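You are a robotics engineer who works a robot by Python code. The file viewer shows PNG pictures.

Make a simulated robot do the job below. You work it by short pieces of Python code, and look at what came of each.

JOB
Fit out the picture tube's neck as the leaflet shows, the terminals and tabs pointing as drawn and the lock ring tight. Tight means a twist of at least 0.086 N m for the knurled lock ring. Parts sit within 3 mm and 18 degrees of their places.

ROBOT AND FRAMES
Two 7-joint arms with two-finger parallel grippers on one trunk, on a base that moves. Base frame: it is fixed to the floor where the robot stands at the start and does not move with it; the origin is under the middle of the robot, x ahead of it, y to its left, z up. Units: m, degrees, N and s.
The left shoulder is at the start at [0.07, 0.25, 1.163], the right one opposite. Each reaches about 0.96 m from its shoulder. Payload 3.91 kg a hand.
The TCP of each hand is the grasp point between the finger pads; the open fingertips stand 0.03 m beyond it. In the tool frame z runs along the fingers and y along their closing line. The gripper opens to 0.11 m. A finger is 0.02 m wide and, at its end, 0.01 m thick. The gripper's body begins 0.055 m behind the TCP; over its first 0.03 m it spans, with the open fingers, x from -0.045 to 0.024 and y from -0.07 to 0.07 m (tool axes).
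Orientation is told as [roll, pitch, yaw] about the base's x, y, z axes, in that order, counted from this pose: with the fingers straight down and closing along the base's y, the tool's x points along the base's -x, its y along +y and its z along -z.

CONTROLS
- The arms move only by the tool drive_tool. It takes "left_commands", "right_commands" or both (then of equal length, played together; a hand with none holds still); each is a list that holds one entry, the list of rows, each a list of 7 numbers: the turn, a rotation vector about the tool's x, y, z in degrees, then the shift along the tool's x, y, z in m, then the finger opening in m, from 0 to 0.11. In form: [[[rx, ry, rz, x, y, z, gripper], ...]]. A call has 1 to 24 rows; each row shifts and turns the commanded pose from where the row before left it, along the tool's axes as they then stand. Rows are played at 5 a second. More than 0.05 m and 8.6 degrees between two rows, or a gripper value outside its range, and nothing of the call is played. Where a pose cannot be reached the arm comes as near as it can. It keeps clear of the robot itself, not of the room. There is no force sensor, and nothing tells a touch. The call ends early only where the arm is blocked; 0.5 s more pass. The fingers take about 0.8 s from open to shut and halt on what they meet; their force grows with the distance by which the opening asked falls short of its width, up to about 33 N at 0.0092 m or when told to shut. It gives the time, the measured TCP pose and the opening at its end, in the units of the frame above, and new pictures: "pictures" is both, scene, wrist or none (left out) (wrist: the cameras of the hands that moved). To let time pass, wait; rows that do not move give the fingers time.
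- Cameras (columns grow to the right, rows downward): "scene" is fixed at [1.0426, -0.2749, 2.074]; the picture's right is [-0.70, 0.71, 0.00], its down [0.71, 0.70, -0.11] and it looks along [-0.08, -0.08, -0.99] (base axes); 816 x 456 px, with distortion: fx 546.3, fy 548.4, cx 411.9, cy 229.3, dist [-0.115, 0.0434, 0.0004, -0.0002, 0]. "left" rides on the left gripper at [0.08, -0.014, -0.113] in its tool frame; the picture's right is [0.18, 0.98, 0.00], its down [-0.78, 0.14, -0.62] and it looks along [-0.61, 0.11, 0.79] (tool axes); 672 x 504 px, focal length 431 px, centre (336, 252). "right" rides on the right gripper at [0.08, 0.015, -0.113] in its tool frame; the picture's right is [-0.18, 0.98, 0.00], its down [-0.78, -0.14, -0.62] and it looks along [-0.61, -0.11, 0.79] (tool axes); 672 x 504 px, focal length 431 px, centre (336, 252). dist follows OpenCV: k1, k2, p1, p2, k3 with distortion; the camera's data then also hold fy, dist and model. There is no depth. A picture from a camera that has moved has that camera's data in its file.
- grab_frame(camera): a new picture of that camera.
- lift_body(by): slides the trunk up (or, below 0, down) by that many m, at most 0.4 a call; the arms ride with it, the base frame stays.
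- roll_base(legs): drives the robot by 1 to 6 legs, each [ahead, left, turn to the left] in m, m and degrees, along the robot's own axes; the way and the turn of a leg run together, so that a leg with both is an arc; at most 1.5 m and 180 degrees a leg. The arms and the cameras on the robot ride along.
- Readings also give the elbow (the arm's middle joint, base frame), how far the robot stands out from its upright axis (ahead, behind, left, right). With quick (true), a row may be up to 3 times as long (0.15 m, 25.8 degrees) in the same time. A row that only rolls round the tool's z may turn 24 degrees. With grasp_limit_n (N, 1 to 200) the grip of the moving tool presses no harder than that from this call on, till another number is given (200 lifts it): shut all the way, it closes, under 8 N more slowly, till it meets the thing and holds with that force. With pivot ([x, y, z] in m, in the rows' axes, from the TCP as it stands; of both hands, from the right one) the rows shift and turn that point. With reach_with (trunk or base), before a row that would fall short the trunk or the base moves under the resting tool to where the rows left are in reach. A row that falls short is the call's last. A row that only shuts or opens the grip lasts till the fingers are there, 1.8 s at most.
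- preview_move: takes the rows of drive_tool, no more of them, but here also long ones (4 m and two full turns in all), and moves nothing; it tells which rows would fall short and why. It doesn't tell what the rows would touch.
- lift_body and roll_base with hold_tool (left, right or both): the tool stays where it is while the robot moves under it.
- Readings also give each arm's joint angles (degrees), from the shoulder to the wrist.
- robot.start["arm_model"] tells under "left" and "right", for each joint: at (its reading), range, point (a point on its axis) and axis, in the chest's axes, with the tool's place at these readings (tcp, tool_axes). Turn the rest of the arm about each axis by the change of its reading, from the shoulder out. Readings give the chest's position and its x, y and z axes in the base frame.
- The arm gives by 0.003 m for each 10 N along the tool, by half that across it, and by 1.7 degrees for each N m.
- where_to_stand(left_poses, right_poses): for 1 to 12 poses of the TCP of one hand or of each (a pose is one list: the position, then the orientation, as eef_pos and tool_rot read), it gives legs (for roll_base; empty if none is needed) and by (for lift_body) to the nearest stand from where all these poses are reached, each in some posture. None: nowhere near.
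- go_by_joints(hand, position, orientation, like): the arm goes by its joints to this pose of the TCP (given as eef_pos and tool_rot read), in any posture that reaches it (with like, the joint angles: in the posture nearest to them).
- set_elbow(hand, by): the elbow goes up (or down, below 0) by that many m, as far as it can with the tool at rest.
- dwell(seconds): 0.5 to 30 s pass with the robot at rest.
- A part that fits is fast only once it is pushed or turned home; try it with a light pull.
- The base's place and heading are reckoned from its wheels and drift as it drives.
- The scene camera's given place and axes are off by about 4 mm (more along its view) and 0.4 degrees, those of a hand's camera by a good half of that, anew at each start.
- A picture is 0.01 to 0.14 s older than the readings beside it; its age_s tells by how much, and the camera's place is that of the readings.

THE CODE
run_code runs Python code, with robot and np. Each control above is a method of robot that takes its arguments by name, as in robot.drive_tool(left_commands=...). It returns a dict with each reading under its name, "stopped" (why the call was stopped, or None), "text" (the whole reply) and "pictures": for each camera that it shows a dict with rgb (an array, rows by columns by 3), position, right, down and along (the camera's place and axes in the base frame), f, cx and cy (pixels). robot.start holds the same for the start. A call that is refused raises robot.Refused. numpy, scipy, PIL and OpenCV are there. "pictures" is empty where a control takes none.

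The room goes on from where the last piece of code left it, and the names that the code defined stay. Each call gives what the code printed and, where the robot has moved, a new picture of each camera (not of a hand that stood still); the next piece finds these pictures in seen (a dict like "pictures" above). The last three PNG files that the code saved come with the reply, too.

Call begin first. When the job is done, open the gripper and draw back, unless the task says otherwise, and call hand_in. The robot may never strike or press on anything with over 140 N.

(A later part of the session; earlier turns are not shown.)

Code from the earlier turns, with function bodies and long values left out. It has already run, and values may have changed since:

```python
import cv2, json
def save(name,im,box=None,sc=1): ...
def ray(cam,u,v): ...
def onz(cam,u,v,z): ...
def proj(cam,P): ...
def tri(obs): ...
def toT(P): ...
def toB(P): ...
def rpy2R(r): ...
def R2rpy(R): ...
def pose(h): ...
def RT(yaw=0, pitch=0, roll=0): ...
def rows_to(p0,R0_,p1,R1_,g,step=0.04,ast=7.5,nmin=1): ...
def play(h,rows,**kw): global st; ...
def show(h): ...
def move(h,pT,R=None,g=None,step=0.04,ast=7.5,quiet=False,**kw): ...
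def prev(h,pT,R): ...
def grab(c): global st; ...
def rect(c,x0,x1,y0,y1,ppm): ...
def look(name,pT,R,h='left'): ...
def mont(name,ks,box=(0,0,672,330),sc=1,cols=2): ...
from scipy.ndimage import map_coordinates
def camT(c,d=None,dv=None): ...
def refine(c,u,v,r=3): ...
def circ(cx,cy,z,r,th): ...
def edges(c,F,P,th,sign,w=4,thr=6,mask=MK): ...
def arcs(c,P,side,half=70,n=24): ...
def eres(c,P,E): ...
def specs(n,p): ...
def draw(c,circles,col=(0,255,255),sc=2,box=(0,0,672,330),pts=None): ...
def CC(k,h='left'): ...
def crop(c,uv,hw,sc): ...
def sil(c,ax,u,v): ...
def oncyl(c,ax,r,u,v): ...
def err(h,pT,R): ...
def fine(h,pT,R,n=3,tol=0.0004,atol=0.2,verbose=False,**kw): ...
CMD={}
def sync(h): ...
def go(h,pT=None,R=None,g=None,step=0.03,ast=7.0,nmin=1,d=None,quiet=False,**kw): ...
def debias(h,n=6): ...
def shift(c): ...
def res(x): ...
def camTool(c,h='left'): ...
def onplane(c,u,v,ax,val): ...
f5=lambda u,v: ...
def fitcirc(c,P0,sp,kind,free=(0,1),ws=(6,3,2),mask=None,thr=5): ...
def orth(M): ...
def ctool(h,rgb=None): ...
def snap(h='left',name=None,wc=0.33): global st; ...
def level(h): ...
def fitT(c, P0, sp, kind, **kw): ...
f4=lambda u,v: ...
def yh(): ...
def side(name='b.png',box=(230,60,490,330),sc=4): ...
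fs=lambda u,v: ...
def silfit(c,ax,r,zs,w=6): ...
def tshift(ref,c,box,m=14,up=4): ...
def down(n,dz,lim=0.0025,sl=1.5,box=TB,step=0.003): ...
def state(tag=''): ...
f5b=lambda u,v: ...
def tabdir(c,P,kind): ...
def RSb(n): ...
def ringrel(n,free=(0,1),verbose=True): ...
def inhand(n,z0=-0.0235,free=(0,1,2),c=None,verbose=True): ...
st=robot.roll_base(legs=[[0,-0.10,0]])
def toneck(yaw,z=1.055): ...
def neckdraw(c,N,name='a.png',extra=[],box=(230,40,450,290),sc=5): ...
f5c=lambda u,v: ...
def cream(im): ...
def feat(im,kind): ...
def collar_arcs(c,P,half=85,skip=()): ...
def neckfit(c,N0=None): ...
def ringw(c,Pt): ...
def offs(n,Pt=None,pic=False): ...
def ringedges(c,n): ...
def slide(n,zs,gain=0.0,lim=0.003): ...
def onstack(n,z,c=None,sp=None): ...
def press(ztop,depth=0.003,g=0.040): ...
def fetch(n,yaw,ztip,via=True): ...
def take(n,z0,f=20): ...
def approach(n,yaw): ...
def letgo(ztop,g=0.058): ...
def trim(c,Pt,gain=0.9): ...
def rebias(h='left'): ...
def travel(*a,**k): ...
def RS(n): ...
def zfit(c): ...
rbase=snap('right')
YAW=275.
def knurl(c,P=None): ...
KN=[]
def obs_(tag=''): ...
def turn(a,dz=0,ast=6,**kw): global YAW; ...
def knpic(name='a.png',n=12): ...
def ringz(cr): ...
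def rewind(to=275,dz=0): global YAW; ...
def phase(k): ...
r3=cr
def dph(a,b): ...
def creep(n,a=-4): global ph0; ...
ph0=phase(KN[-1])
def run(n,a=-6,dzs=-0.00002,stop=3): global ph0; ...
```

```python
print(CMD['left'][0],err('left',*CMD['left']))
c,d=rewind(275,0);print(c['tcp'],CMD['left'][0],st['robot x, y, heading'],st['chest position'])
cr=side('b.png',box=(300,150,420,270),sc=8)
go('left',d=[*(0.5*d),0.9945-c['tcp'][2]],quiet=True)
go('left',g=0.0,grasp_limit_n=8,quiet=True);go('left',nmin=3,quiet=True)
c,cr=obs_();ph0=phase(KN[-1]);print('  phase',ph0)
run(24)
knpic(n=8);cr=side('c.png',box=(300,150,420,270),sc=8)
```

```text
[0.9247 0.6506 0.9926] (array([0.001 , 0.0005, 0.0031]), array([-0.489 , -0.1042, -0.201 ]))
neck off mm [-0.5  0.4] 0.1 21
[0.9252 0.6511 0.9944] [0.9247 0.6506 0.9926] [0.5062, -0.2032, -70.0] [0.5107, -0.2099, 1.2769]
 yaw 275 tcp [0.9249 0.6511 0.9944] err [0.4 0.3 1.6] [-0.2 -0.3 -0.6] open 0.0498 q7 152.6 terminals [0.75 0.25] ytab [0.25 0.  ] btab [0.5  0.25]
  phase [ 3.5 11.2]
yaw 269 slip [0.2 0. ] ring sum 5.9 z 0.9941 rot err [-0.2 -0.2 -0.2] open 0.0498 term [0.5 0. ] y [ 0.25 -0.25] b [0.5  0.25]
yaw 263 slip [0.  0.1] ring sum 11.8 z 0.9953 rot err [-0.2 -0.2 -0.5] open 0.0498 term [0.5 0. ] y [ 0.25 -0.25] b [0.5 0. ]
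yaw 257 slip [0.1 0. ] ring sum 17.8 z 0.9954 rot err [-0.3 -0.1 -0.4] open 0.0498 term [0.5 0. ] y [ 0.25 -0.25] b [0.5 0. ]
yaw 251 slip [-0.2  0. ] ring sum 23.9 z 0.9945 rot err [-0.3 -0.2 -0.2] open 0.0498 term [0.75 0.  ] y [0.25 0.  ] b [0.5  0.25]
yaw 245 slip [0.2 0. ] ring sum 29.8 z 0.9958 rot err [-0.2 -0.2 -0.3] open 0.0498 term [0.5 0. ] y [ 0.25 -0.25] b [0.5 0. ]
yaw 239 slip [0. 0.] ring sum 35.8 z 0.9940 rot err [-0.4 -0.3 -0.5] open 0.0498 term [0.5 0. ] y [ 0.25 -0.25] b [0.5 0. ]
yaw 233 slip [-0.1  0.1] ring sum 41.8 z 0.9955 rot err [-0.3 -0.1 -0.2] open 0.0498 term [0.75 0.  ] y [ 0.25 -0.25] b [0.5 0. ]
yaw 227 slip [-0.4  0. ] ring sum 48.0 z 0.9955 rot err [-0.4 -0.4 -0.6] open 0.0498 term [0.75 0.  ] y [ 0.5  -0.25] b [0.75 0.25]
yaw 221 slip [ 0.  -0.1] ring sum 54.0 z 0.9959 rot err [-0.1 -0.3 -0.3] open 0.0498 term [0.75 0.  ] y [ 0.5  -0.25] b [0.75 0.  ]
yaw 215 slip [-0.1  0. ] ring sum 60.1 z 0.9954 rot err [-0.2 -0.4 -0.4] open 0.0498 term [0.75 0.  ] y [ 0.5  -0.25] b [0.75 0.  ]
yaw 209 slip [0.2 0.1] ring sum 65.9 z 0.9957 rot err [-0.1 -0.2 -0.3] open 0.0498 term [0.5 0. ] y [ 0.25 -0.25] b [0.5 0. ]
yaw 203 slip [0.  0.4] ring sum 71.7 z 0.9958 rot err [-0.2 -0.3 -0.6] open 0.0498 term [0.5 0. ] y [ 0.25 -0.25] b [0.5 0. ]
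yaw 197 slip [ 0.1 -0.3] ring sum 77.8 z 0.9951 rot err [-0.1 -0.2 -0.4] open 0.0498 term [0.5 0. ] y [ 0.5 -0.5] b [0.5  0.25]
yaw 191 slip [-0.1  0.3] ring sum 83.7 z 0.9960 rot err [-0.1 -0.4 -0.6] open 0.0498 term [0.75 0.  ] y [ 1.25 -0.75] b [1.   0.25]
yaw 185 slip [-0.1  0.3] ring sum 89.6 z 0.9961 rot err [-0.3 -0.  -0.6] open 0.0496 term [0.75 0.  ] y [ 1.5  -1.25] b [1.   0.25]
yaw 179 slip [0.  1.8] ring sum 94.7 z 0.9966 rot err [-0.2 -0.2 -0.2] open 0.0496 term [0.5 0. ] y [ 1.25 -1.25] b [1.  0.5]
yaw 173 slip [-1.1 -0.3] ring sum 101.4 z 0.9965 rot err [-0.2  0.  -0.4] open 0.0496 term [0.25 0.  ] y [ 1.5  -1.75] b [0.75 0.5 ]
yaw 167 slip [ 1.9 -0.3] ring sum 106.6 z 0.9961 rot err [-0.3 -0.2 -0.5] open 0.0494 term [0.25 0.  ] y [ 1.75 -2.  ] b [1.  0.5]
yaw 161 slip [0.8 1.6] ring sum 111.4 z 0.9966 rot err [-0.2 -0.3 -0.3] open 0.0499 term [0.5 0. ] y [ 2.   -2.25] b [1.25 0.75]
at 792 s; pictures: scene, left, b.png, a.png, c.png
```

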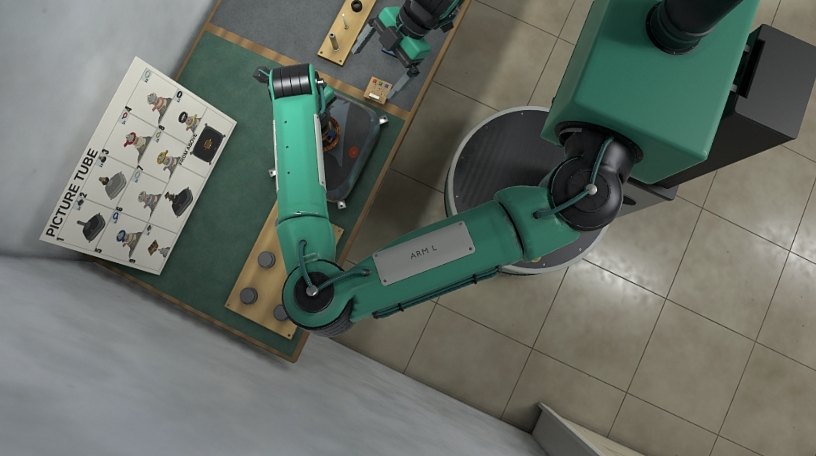

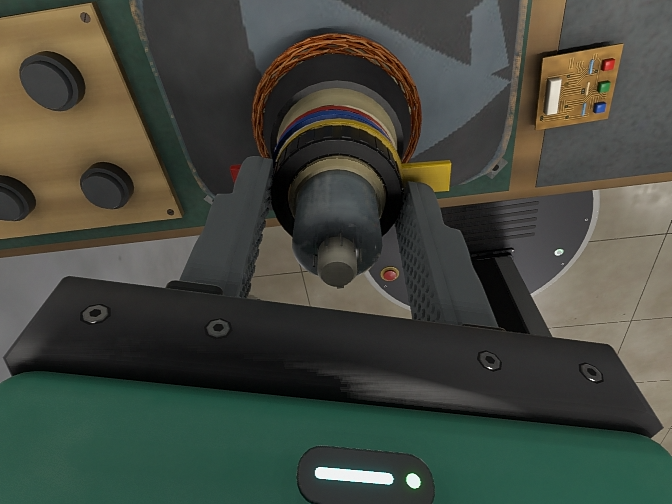

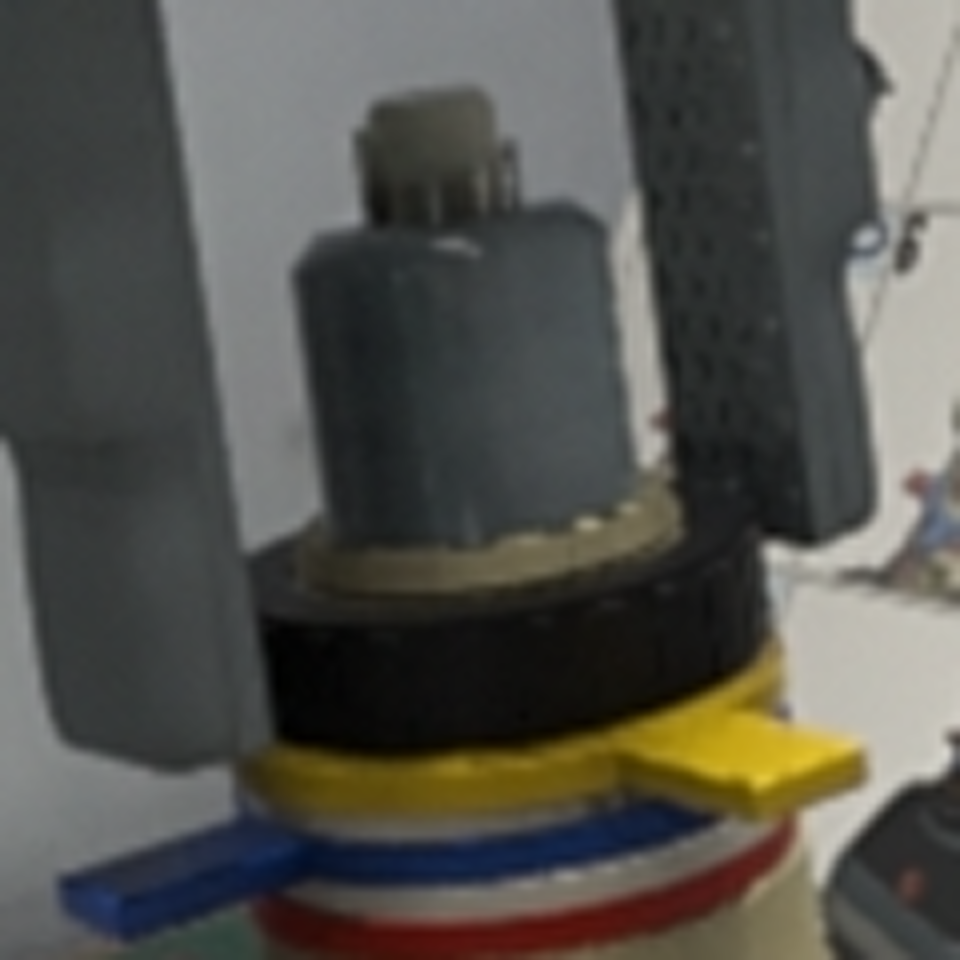

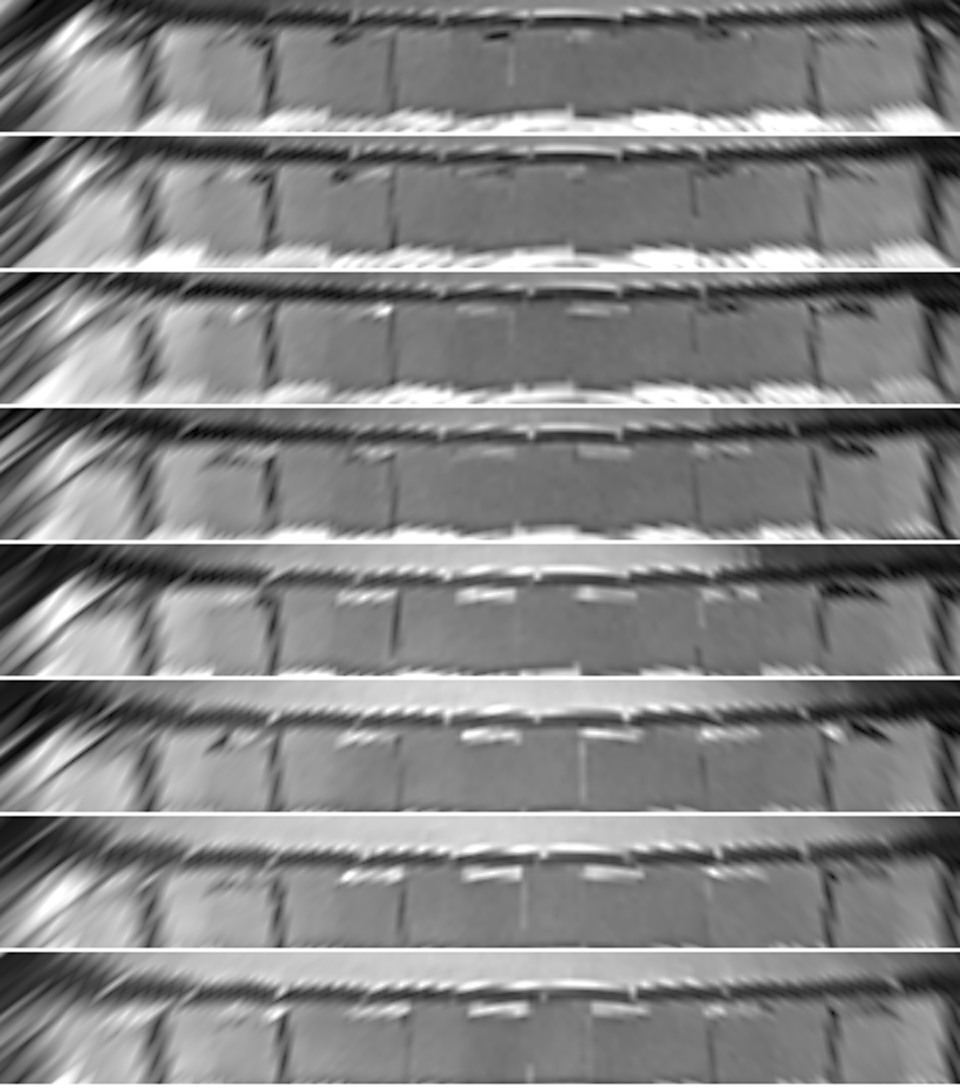

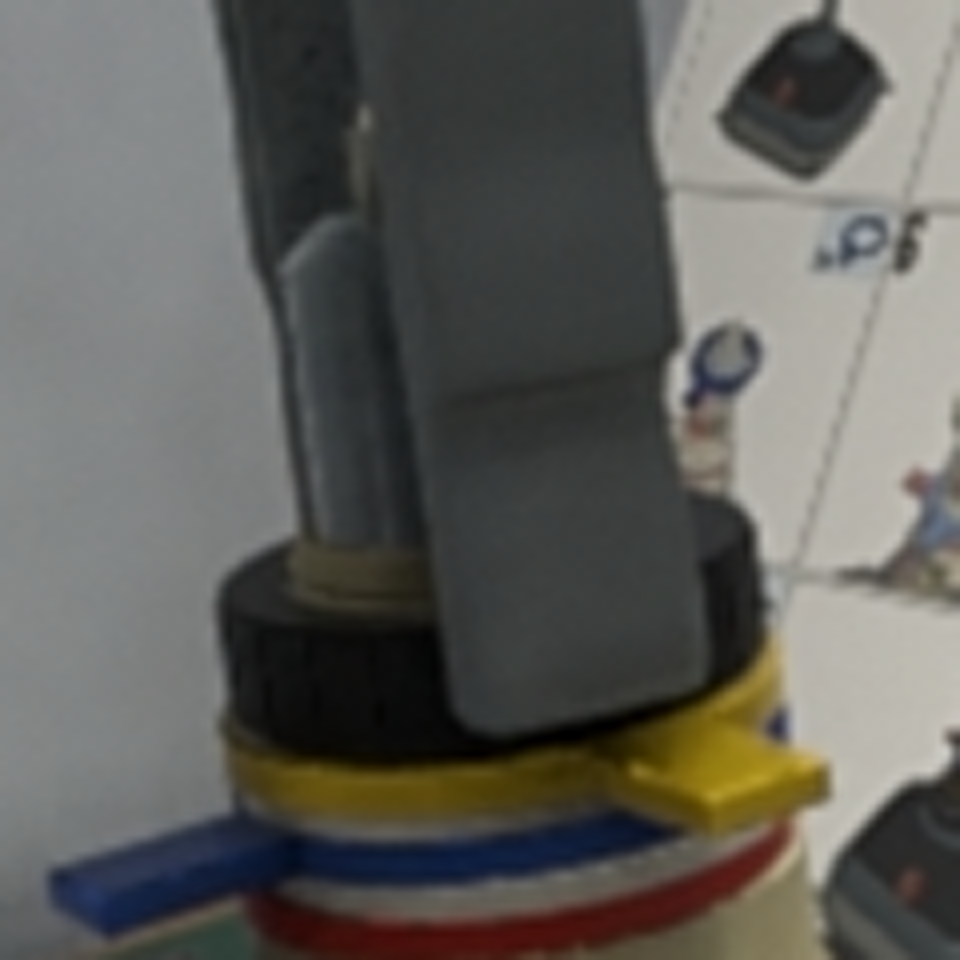

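```python
c=snap()
def tabang(c,kind,z,a0,rs=(0.034,0.037,0.040),span=30,N=None):
    if N is None: N=neckfit(c)[0]
    F=feat(c['rgb'],kind);th=np.radians(a0+np.arange(-span,span,0.25));out=[]
    for r in rs:
        uv=proj(c,circ(N[0],N[1],z,r,th));p=map_coordinates(F,[uv[:,1],uv[:,0]],order=1)
        m=p>(np.percentile(p,92)+np.percentile(p,15))/2;i=np.where(m)[0]
        out.append((round(float(np.degrees(th[i[0]]+th[i[-1]])/2),1),round(float((th[i[-1]]-th[i[0]])*r*1000),1)))
    return out
SKIP=[(88,25),(266,25)]
print('yellow',tabang(c,'yellow',0.9595,265))
N=neckfit(c)[0];print(N)
pts=np.array([[N[0]+r*np.cos(np.radians(a)),N[1]+r*np.sin(np.radians(a)),0.9607] for a in(250.5,268.5,286.5) for r in(0.03,0.036,0.042,0.048)])
save('a.png',draw(c,[],sc=5,box=(300,90,480,250),pts=pts))
def ytab_side(cr):
    F=feat(cr['rgb'],'yellow');sub=F[155:182,305:350];m=sub>0.6*np.percentile(sub,95)
    ys,xs=np.where(m);return xs.min()+305,ys.min()+155
print(ytab_side(rbase),ytab_side(cr))
```

```text
yellow [(278.2, 19.6), (267.2, 11.0), (265.1, 13.8)]
[0.9273 0.6509 0.929 ]
(np.int64(313), np.int64(169)) (np.int64(318), np.int64(167))
at 793 s; pictures: scene, a.png
```

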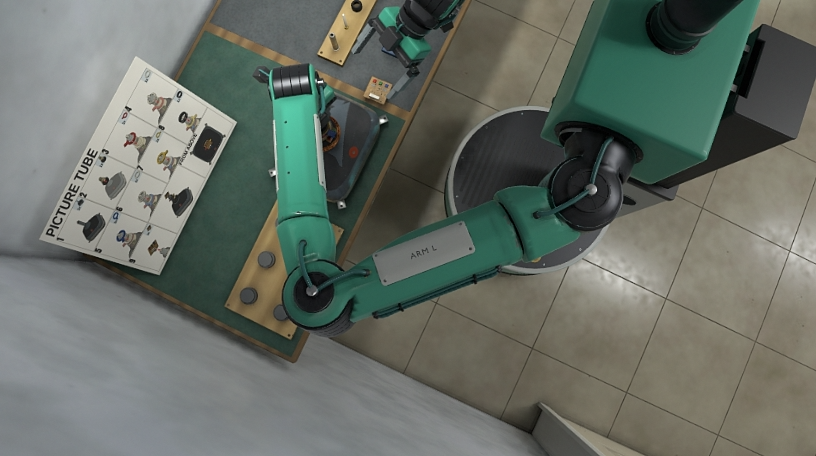

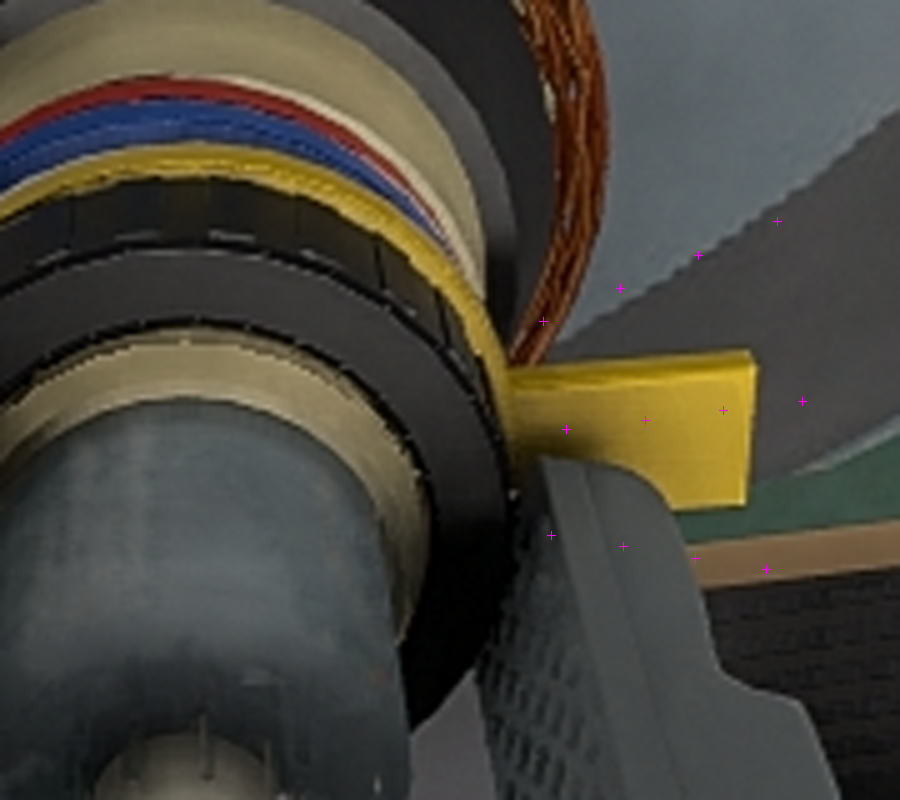

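```python
def ytab(cr):
    F=cv2.resize(feat(cr['rgb'],'yellow')[160:176,305:345].astype(np.float32),None,fx=4,fy=4,interpolation=cv2.INTER_CUBIC)
    p=F.max(0);x=np.where(p>0.5*np.percentile(p,85))[0].min()/4+305
    return x-tshift(rbase,cr,(372,112,405,150),m=10)[0]
y0=ytab(rbase);y1=ytab(cr);print(y0,y1);kdeg=(270.3-265.2)/(y1-y0)
def phase2(k):
    """shift of the rib pattern against the previous strip, by correlation"""
    def prof(k):
        p=k[28:50].mean(0);p=cv2.GaussianBlur(p[None],(0,0),1.2)[0];return np.clip(p-cv2.GaussianBlur(p[None],(0,0),7)[0],None,0)
    a,b=prof(KN[-2]),prof(k);o=[]
    for lo,hi in((50,190),(320,440)):
        sc=[(a[lo:hi]*b[lo+s_:hi+s_]).sum() for s_ in range(-20,36)];o.append((np.argmax(sc)-20)*0.25)
    return np.array(o)
def run2(n,a=-4,stop=3,ymin=257.5):
    cnt=0;tot=0
    for i in range(n):
        if YAW+a<-42: print('wrist at its end');break
        turn(a,0,ast=2);c=snap();cr=snap('right');KN.append(knurl(c));s_=phase2(KN[-1])
        tm=tshift(rbase,cr,(372,112,405,150),m=10)[:2];bt=tshift(rbase,cr,(382,150,415,170),m=10)[:2]
        ya=270.3-kdeg*(ytab(cr)-y0);tot+=-a-s_.mean()
        print('yaw %.0f'%YAW,'slip',s_,'ring sum %.1f'%tot,'z %.4f'%c['tcp'][2],'rot err',err('left',*CMD['left'])[1].round(1),'open',st['left_opening'],'term',tm,'blue',bt,'yellow %.1f'%ya)
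        cnt=cnt+1 if s_.mean()>0.75*abs(a) else 0
        if cnt>=stop or ya<ymin or np.abs(tm).max()>2.5: break
go('left',d=[0,0,-0.001],quiet=True);KN.append(knurl(snap()))
run2(14)
knpic(n=10);cr=side('c.png',box=(300,130,420,250),sc=8)
```

```text
312.75 316.5
yaw 157 slip [0.25 0.5 ] ring sum 3.6 z 0.9964 rot err [-0.2 -0.2 -0.2] open 0.0494 term [1. 0.] blue [1.5 1. ] yellow 263.8
yaw 153 slip [0.75 0.75] ring sum 6.9 z 0.9961 rot err [-0.2 -0.4 -0.4] open 0.0494 term [0.5 0. ] blue [1.25 1.  ] yellow 262.1
yaw 149 slip [1.75 1.5 ] ring sum 9.2 z 0.9953 rot err [-0.3 -0.2 -0.3] open 0.0495 term [0.75 0.  ] blue [1.5 1. ] yellow 260.8
yaw 145 slip [2.   1.75] ring sum 11.4 z 0.9949 rot err [-0.1 -0.  -0.4] open 0.0493 term [0.75 0.  ] blue [1.5  1.25] yellow 259.4
yaw 141 slip [3.5  2.75] ring sum 12.2 z 0.9958 rot err [-0.2 -0.4 -0.1] open 0.0488 term [0.75 0.  ] blue [1.75 1.25] yellow 258.1
yaw 137 slip [2.25 3.  ] ring sum 13.6 z 0.9950 rot err [-0.3 -0.2 -0.3] open 0.0484 term [0.75 0.  ] blue [1.75 1.25] yellow 257.4
at 806 s; pictures: scene, left, a.png, c.png
```

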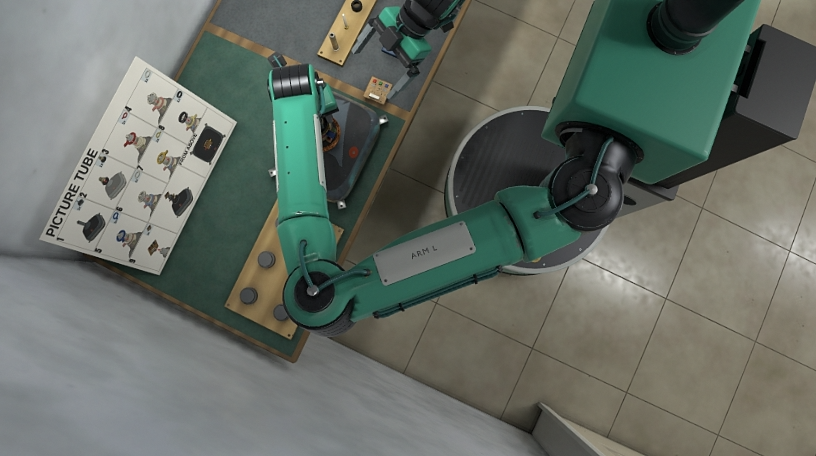

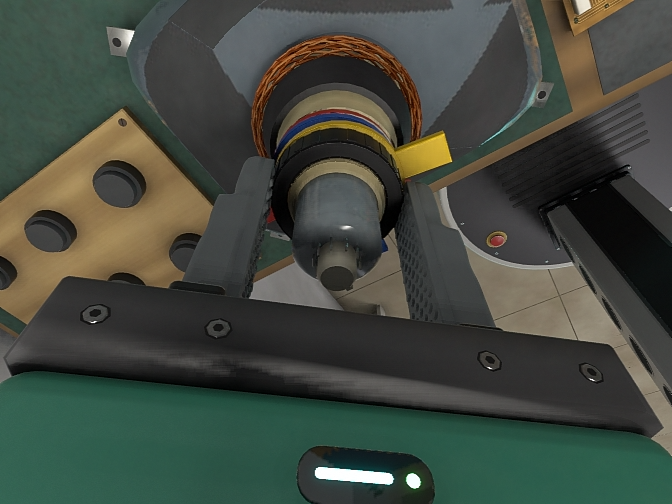

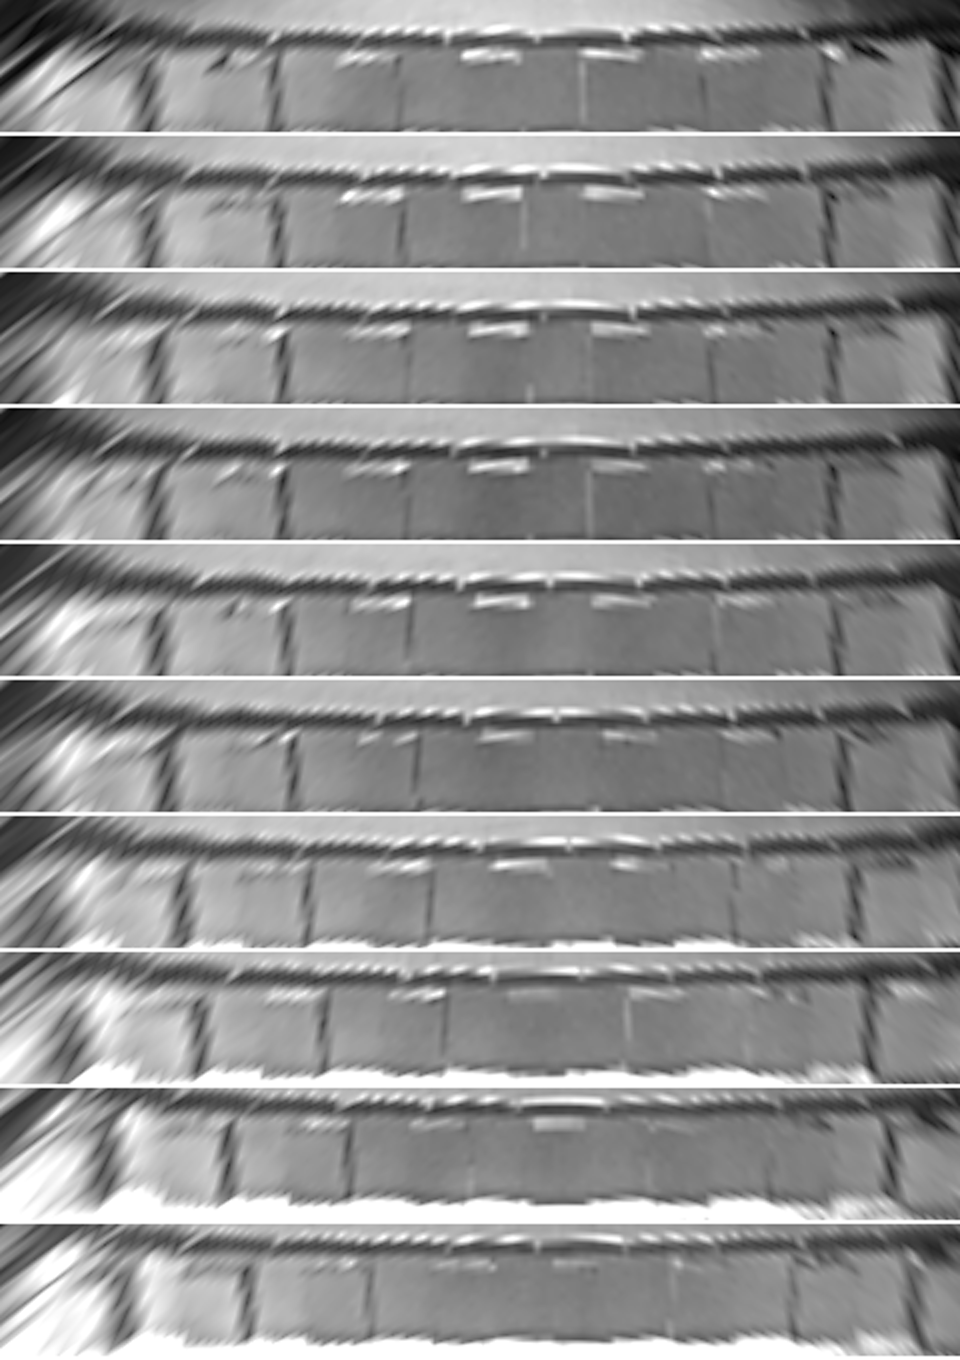

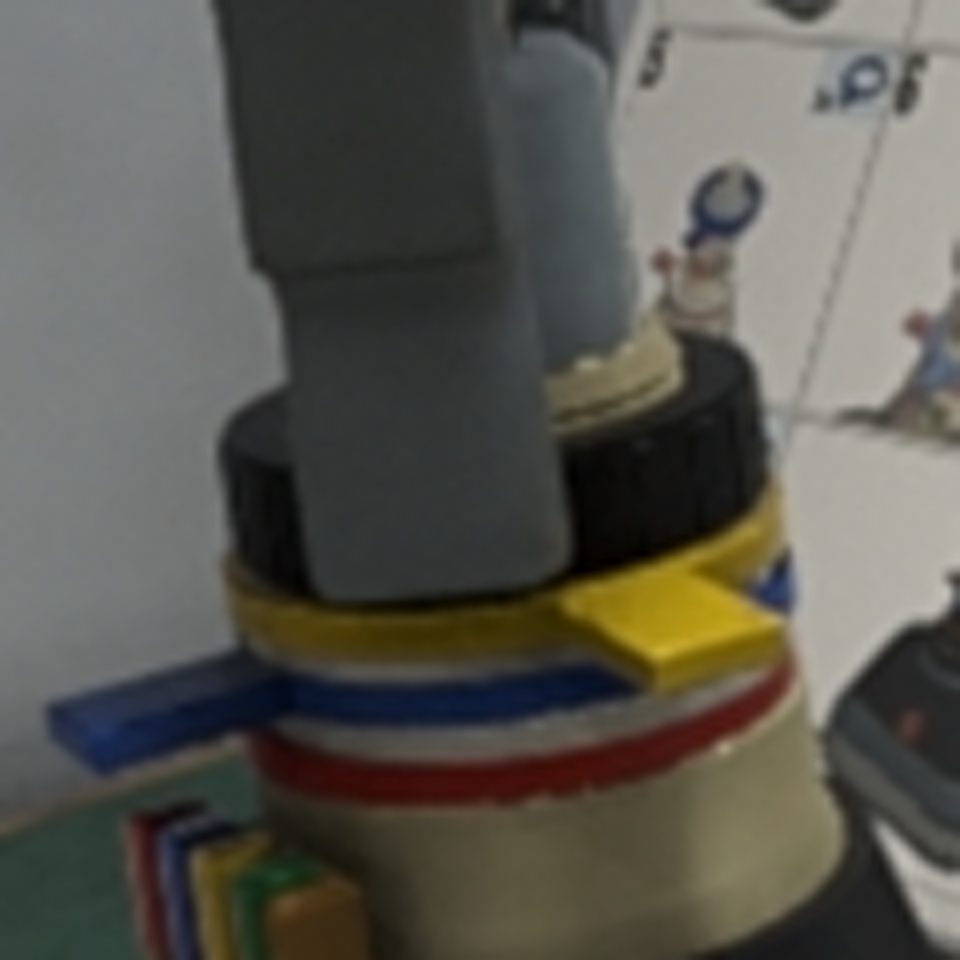

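```python
r0=snap('right');c0=snap();z0=CMD['left'][0][2];print(z0,c0['tcp'])
def handz():
    cr=snap('right');c=snap()
    a=tshift(r0,cr,(345,196,392,215),m=10,up=8);b=tshift(r0,cr,(372,112,405,150),m=4,up=8);g_=tshift(r0,cr,(335,280,420,305),m=10,up=8)
    p=tshift(c0,c,(318,255,358,292),m=14,up=8)
    print('cmd %+.1f'%((CMD['left'][0][2]-z0)*1000),'read %+.1f'%((c['tcp'][2]-c0['tcp'][2])*1000),'finger mm %+.2f'%((a[1]-b[1])/1.55),'body mm %+.2f'%((g_[1]-b[1])/1.5),'post px',p[:2],st['left_opening'])
    return (a[1]-b[1])/1.55
for i in range(6):
    go('left',d=[0,0,-0.001],quiet=True)
    if handz()<-2: break
for i in range(11):
    go('left',d=[0,0,0.001],quiet=True)
    if handz()>1.0: break
```

```text
0.9913962928912624 [0.9249 0.6504 0.995 ]
cmd -1.0 read -0.1 finger mm -0.08 body mm -0.08 post px [0. 0.] 0.0484
cmd -2.0 read +0.1 finger mm -0.08 body mm -0.08 post px [-0.25  -0.125] 0.0484
cmd -3.0 read +0.0 finger mm +0.00 body mm -0.17 post px [0.   0.25] 0.0484
cmd -4.0 read -1.3 finger mm -0.08 body mm -0.92 post px [0.125 2.375] 0.0484
cmd -5.0 read -1.6 finger mm -0.16 body mm -1.67 post px [0.    4.375] 0.048
cmd -6.0 read -2.5 finger mm -0.24 body mm -2.33 post px [0.125 5.5  ] 0.0481
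cmd -5.0 read -3.2 finger mm -0.24 body mm -2.50 post px [-0.375  5.75 ] 0.0481
cmd -4.0 read -3.1 finger mm -0.24 body mm -2.50 post px [-0.25   5.875] 0.0481
cmd -3.0 read -3.2 finger mm -0.24 body mm -2.50 post px [-0.375  5.75 ] 0.0481
cmd -2.0 read -4.0 finger mm -0.16 body mm -2.42 post px [-0.25   5.375] 0.0481
cmd -1.0 read -3.6 finger mm -0.24 body mm -2.25 post px [0.    5.125] 0.0481
cmd +0.0 read -3.1 finger mm -0.16 body mm -2.00 post px [0.375 4.75 ] 0.0481
cmd +1.0 read -1.5 finger mm -0.16 body mm -1.00 post px [0.375 1.125] 0.0483
cmd +2.0 read -0.6 finger mm -0.16 body mm -0.17 post px [0.25 0.  ] 0.0482
cmd +3.0 read +0.2 finger mm -0.08 body mm +0.58 post px [ 0.375 -2.25 ] 0.0479
cmd +4.0 read +1.6 finger mm +0.00 body mm +1.67 post px [ 0.375 -4.125] 0.0481
cmd +5.0 read +2.6 finger mm -0.08 body mm +3.42 post px [ 0.625 -7.625] 0.0483
at 831 s; pictures: scene, left
```

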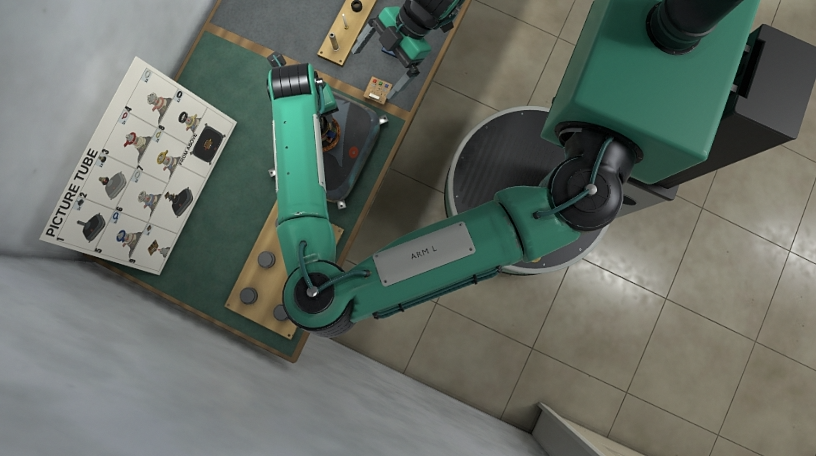

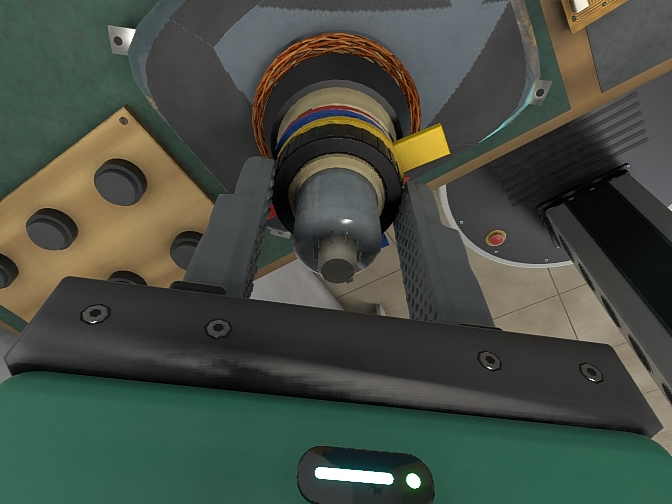

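```python
go('left',d=[0,0,-0.003],quiet=True)
go('left',g=0.066,quiet=True);go('left',nmin=2,quiet=True)
turn(-4,0.002);c=snap();N=neckfit(c)[0];print(c['tcp'],CMD['left'][0],N)
print('yellow',tabang(c,'yellow',0.9597,258,N=N))
zb=c['tcp'][2]-CMD['left'][0][2]
turn(0,-0.004);c=snap();zb=(zb+c['tcp'][2]-CMD['left'][0][2])/2;print(zb)
CMD['left'][0][2]+=zb
go('left',[CMD['left'][0][0],CMD['left'][0][1],0.9868],step=0.002)
c=snap();print(c['tcp']);cr=side('c.png',box=(300,130,420,250),sc=8)
```

```text
[0.9249 0.6519 0.9998] [0.9245 0.6509 0.9954] [0.9257 0.6507 0.929 ]
yellow [(260.1, 13.2), (260.6, 13.7), (266.1, 21.5)]
0.004037770856667511
l cmd [0.9245 0.6509 0.9868] err mm [ 1.6  1.2 -1.3] deg [-0.  -0.4 -0.1] elb [0.71 0.94 1.27] open 0.0664 q7 10.9
[0.9255 0.6515 0.9862]
at 837 s; pictures: scene, left, c.png
```

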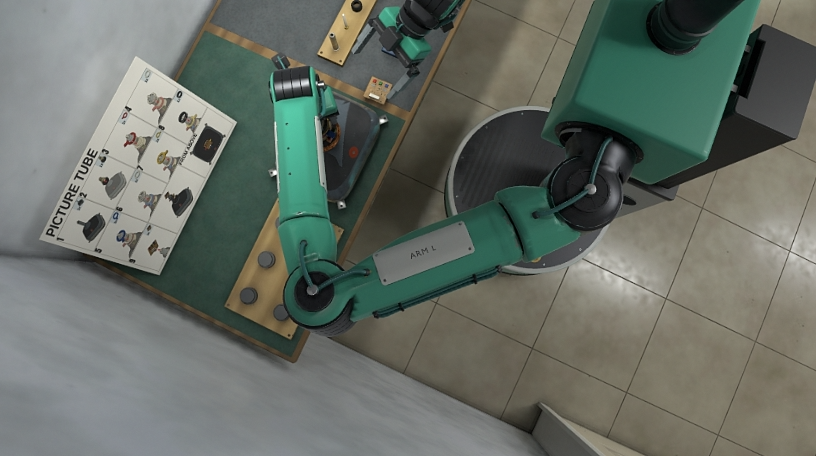

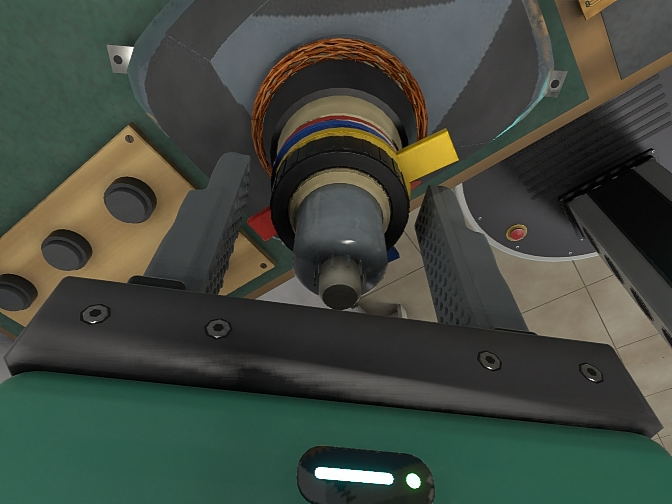

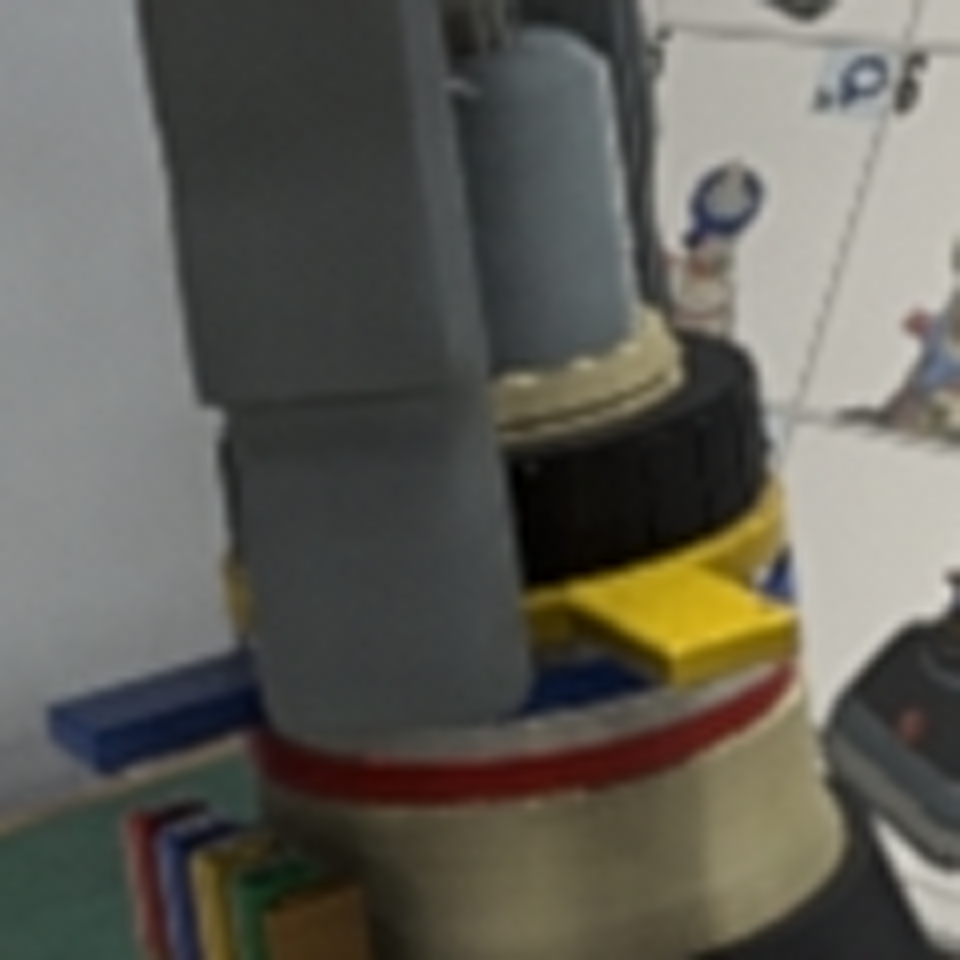

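```python
def lockfit(c):
    N=neckfit(c)[0]
    P,q,m=fitcirc(c,[N[0],N[1],0.9767],[(0,0.0149,'near',-1,75)],'warm',thr=2,ws=(5,3,2))
    return N,P
def ribs(c,N=None):
    """world phase of the ribs (deg mod 15), left and right of the view's middle"""
    if N is None: N=neckfit(c)[0]
    a=np.degrees(np.arctan2(c['position'][1]-N[1],c['position'][0]-N[0]));g=c['rgb'].astype(float).mean(2);o=[]
    for lo,hi,off in((-50,-20,0),(20,50,0)):
        th=a+np.arange(lo,hi,0.25);pr=0
        for z in np.arange(0.9635,0.9695,0.0005):
            uv=proj(c,circ(N[0],N[1],z,0.0245,np.radians(th)));pr=pr+map_coordinates(g,[uv[:,1],uv[:,0]],order=1)
        pr=pr-cv2.GaussianBlur(pr[None],(0,0),6)[0];w=np.clip(-pr,0,None)**2
        o.append(np.angle((w*np.exp(2j*np.pi*th/15)).sum())*15/2/np.pi%15)
    o=np.array(o);m=np.angle(np.exp(2j*np.pi*(o-[0,7.5])/15).sum())*15/2/np.pi%15
    return round(float(m),1),o.round(1)
print('before slide test',ribs(c0),'now',ribs(c))
def yel(c):
    N=neckfit(c)[0];F=feat(c['rgb'],'yellow');th=np.radians(np.arange(240,300,0.25));o=[]
    for r in(0.038,0.040,0.042):
        uv=proj(c,circ(N[0],N[1],0.9607,r,th));p=map_coordinates(F,[uv[:,1],uv[:,0]],order=1)
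        m=(p>0.5*np.percentile(p,90)).astype(np.uint8);n_,lab=cv2.connectedComponents(m[None]);lab=lab[0]
        k=np.argmax(np.bincount(lab)[1:])+1;i=np.where(lab==k)[0];o.append(np.degrees(th[i[0]]+th[i[-1]])/2)
    return np.round(o,1)
print(yel(c0),yel(c))
def rep():
    c=snap();cr=snap('right');tm=tshift(rbase,cr,(372,112,405,150),m=10)[:2];bt=tshift(rbase,cr,(382,150,415,170),m=10)[:2]
    print('yaw %.0f'%YAW,'yellow',yel(c),'side %.1f'%(270.3-kdeg*(ytab(cr)-y0)),'ribs',ribs(c),'rot err',err('left',*CMD['left'])[1].round(1),'pos err',((c['tcp']-CMD['left'][0])*1000).round(1),'term',tm,'blue',bt)
    return c,cr
for a in(6,3,3,3,3):
    turn(a,0,ast=1.5);c,cr=rep()
cr=side('c.png',box=(300,130,420,250),sc=8)
```

```text
before slide test (2.9, array([ 3. , 10.4])) now (5.0, array([ 5.2, 12.2]))
[259.6 259.6 259.8] [261.5 261.5 261.5]
yaw 139 yellow [261.8 261.5 261.5] side 259.1 ribs (4.7, array([ 4.8, 12.1])) rot err [-0.2 -0.2 -0.5] pos err [ 0.6  0.4 -0.7] term [ 0.5  -0.25] blue [1.25 1.25]
yaw 142 yellow [261.9 261.9 261.8] side 259.1 ribs (4.8, array([ 4.9, 12.2])) rot err [-0.2 -0.5 -0.3] pos err [ 0.3  0.4 -0.5] term [ 0.5  -0.25] blue [1.25 1.25]
yaw 145 yellow [262.6 262.6 262.5] side 260.4 ribs (4.3, array([ 4.3, 11.9])) rot err [-0.  -0.2 -0.5] pos err [ 0.5  0.4 -0.3] term [ 0.5  -0.25] blue [1.25 1.25]
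yaw 148 yellow [265.8 265.9 265.8] side 264.2 ribs (4.5, array([ 4.6, 11.8])) rot err [-0.1 -0.1 -0.7] pos err [ 0.2 -0.2 -0.9] term [ 0.5  -0.25] blue [1.25 1.25]
yaw 151 yellow [268.9 268.8 268.6] side 268.3 ribs (5.1, array([ 5.1, 12.5])) rot err [-0.1 -0.3 -0.5] pos err [ 1.5  0.8 -0.1] term [ 0.5  -0.25] blue [1.25 1.25]
at 848 s; pictures: scene, left, c.png
```

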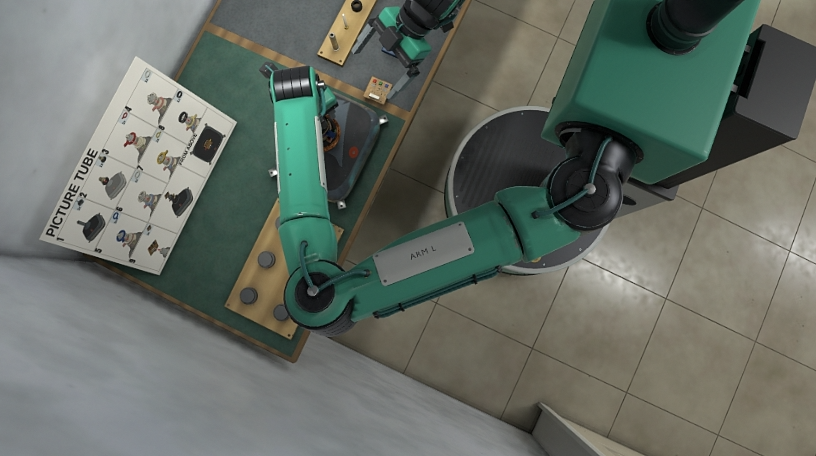

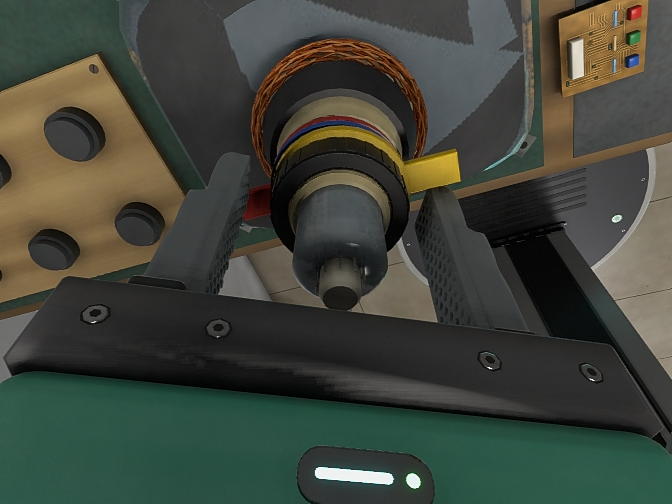

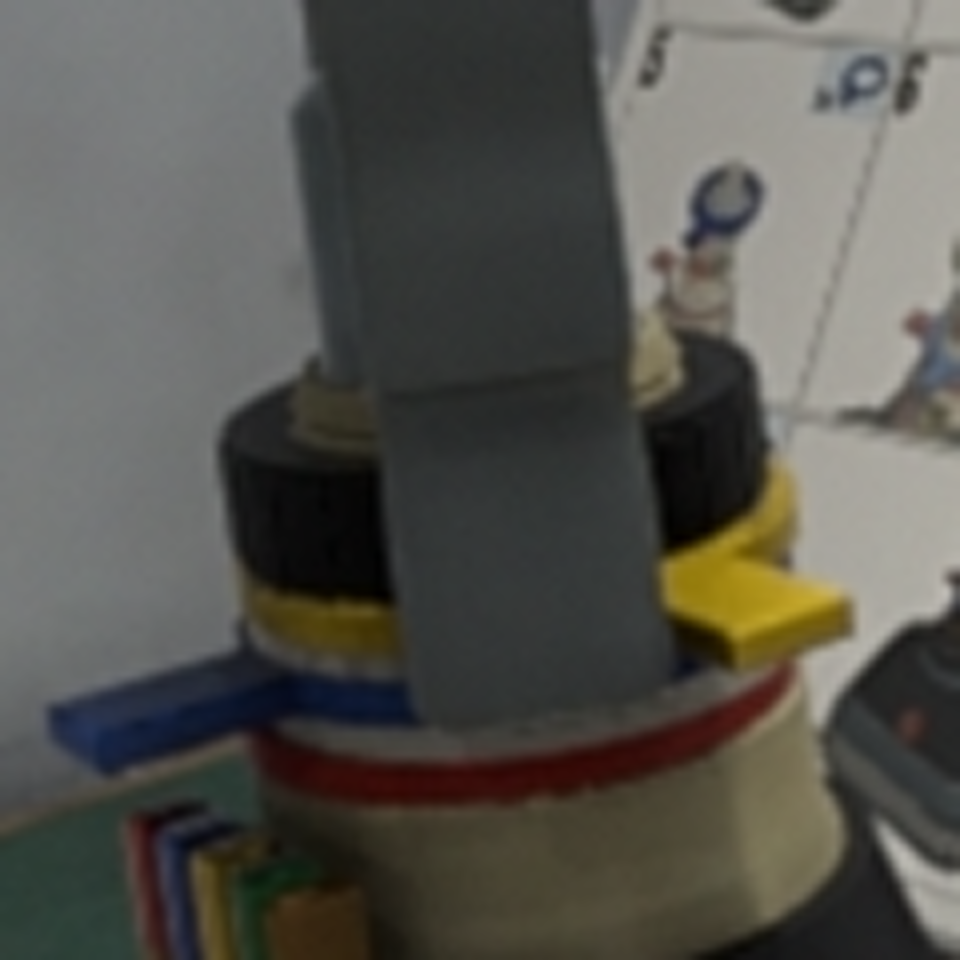

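```python
for a in(3,3):
    turn(a,0,ast=1.5);c,cr=rep()
turn(-6,0,ast=2)
go('left',d=[0,0,0.012],step=0.004,quiet=True)
turn(44,0);c,cr=rep()
N=neckfit(c)[0];print((N-c['tcp'])[:2]*1000)
go('left',[CMD['left'][0][0]+0.6*(N-c['tcp'])[0],CMD['left'][0][1]+0.6*(N-c['tcp'])[1],0.9938],quiet=True)
print('free air, clockwise steps')
for i in range(8):
    turn(-3,0,ast=1.5);c,cr=rep()
N=neckfit(c)[0];print((N-c['tcp'])[:2]*1000,c['tcp'])
```

```text
yaw 154 yellow [271.2 271.4 271.2] side 271.3 ribs (4.7, array([ 4.7, 12.3])) rot err [-0.1 -0.  -0.2] pos err [ 0.9  0.3 -0.3] term [ 0.75 -0.25] blue [1.25 1.25]
yaw 157 yellow [274.6 274.5 274.4] side 274.0 ribs (4.7, array([ 4.6, 12.3])) rot err [-0.3 -0.2 -0.2] pos err [ 0.8 -0.  -0.8] term [0.75 0.  ] blue [1.25 1.25]
yaw 195 yellow [265.5 241.7 254.9] side 274.0 ribs (5.5, array([ 5.5, 13. ])) rot err [-0.2 -0.1 -0.3] pos err [0.8 0.7 0.2] term [0.75 0.25] blue [1.5  1.25]
[ 0.5064 -0.3618]
free air, clockwise steps
yaw 192 yellow [244.4 245.6 246.6] side 274.0 ribs (5.3, array([ 5.3, 12.8])) rot err [-0.3 -0.2 -0.5] pos err [0.5 0.7 0.1] term [0.75 0.25] blue [1.5  1.25]
yaw 189 yellow [246.5 247.8 248.6] side 274.0 ribs (5.4, array([ 5.2, 13. ])) rot err [-0.3 -0.  -0.4] pos err [ 0.8  0.4 -0.5] term [0.75 0.25] blue [1.5  1.25]
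yaw 186 yellow [246.2 247.4 248.1] side 274.0 ribs (5.5, array([ 5.3, 13.2])) rot err [-0.2 -0.5 -0.1] pos err [0.6 0.4 0.2] term [0.75 0.25] blue [1.5  1.25]
Traceback (most recent call last):
  File "code85", line 11, in <module>
    turn(-3,0,ast=1.5);c,cr=rep()
                            ~~~^^
  File "code84", line 29, in rep
    print('yaw %.0f'%YAW,'yellow',yel(c),'side %.1f'%(270.3-kdeg*(ytab(cr)-y0)),'ribs',ribs(c),'rot err',err('left',*CMD['left'])[1].round(1),'pos err',((c['tcp']-CMD['left'][0])*1000).round(1),'term',tm,'blue',bt)
                                  ~~~^^^
  File "code84", line 24, in yel
    k=np.argmax(np.bincount(lab)[1:])+1;i=np.where(lab==k)[0];o.append(np.degrees(th[i[0]]+th[i[-1]])/2)
      ~~~~~~~~~^^^^^^^^^^^^^^^^^^^^^^
ValueError: attempt to get argmax of an empty sequence
at 866 s; pictures: scene, left
```

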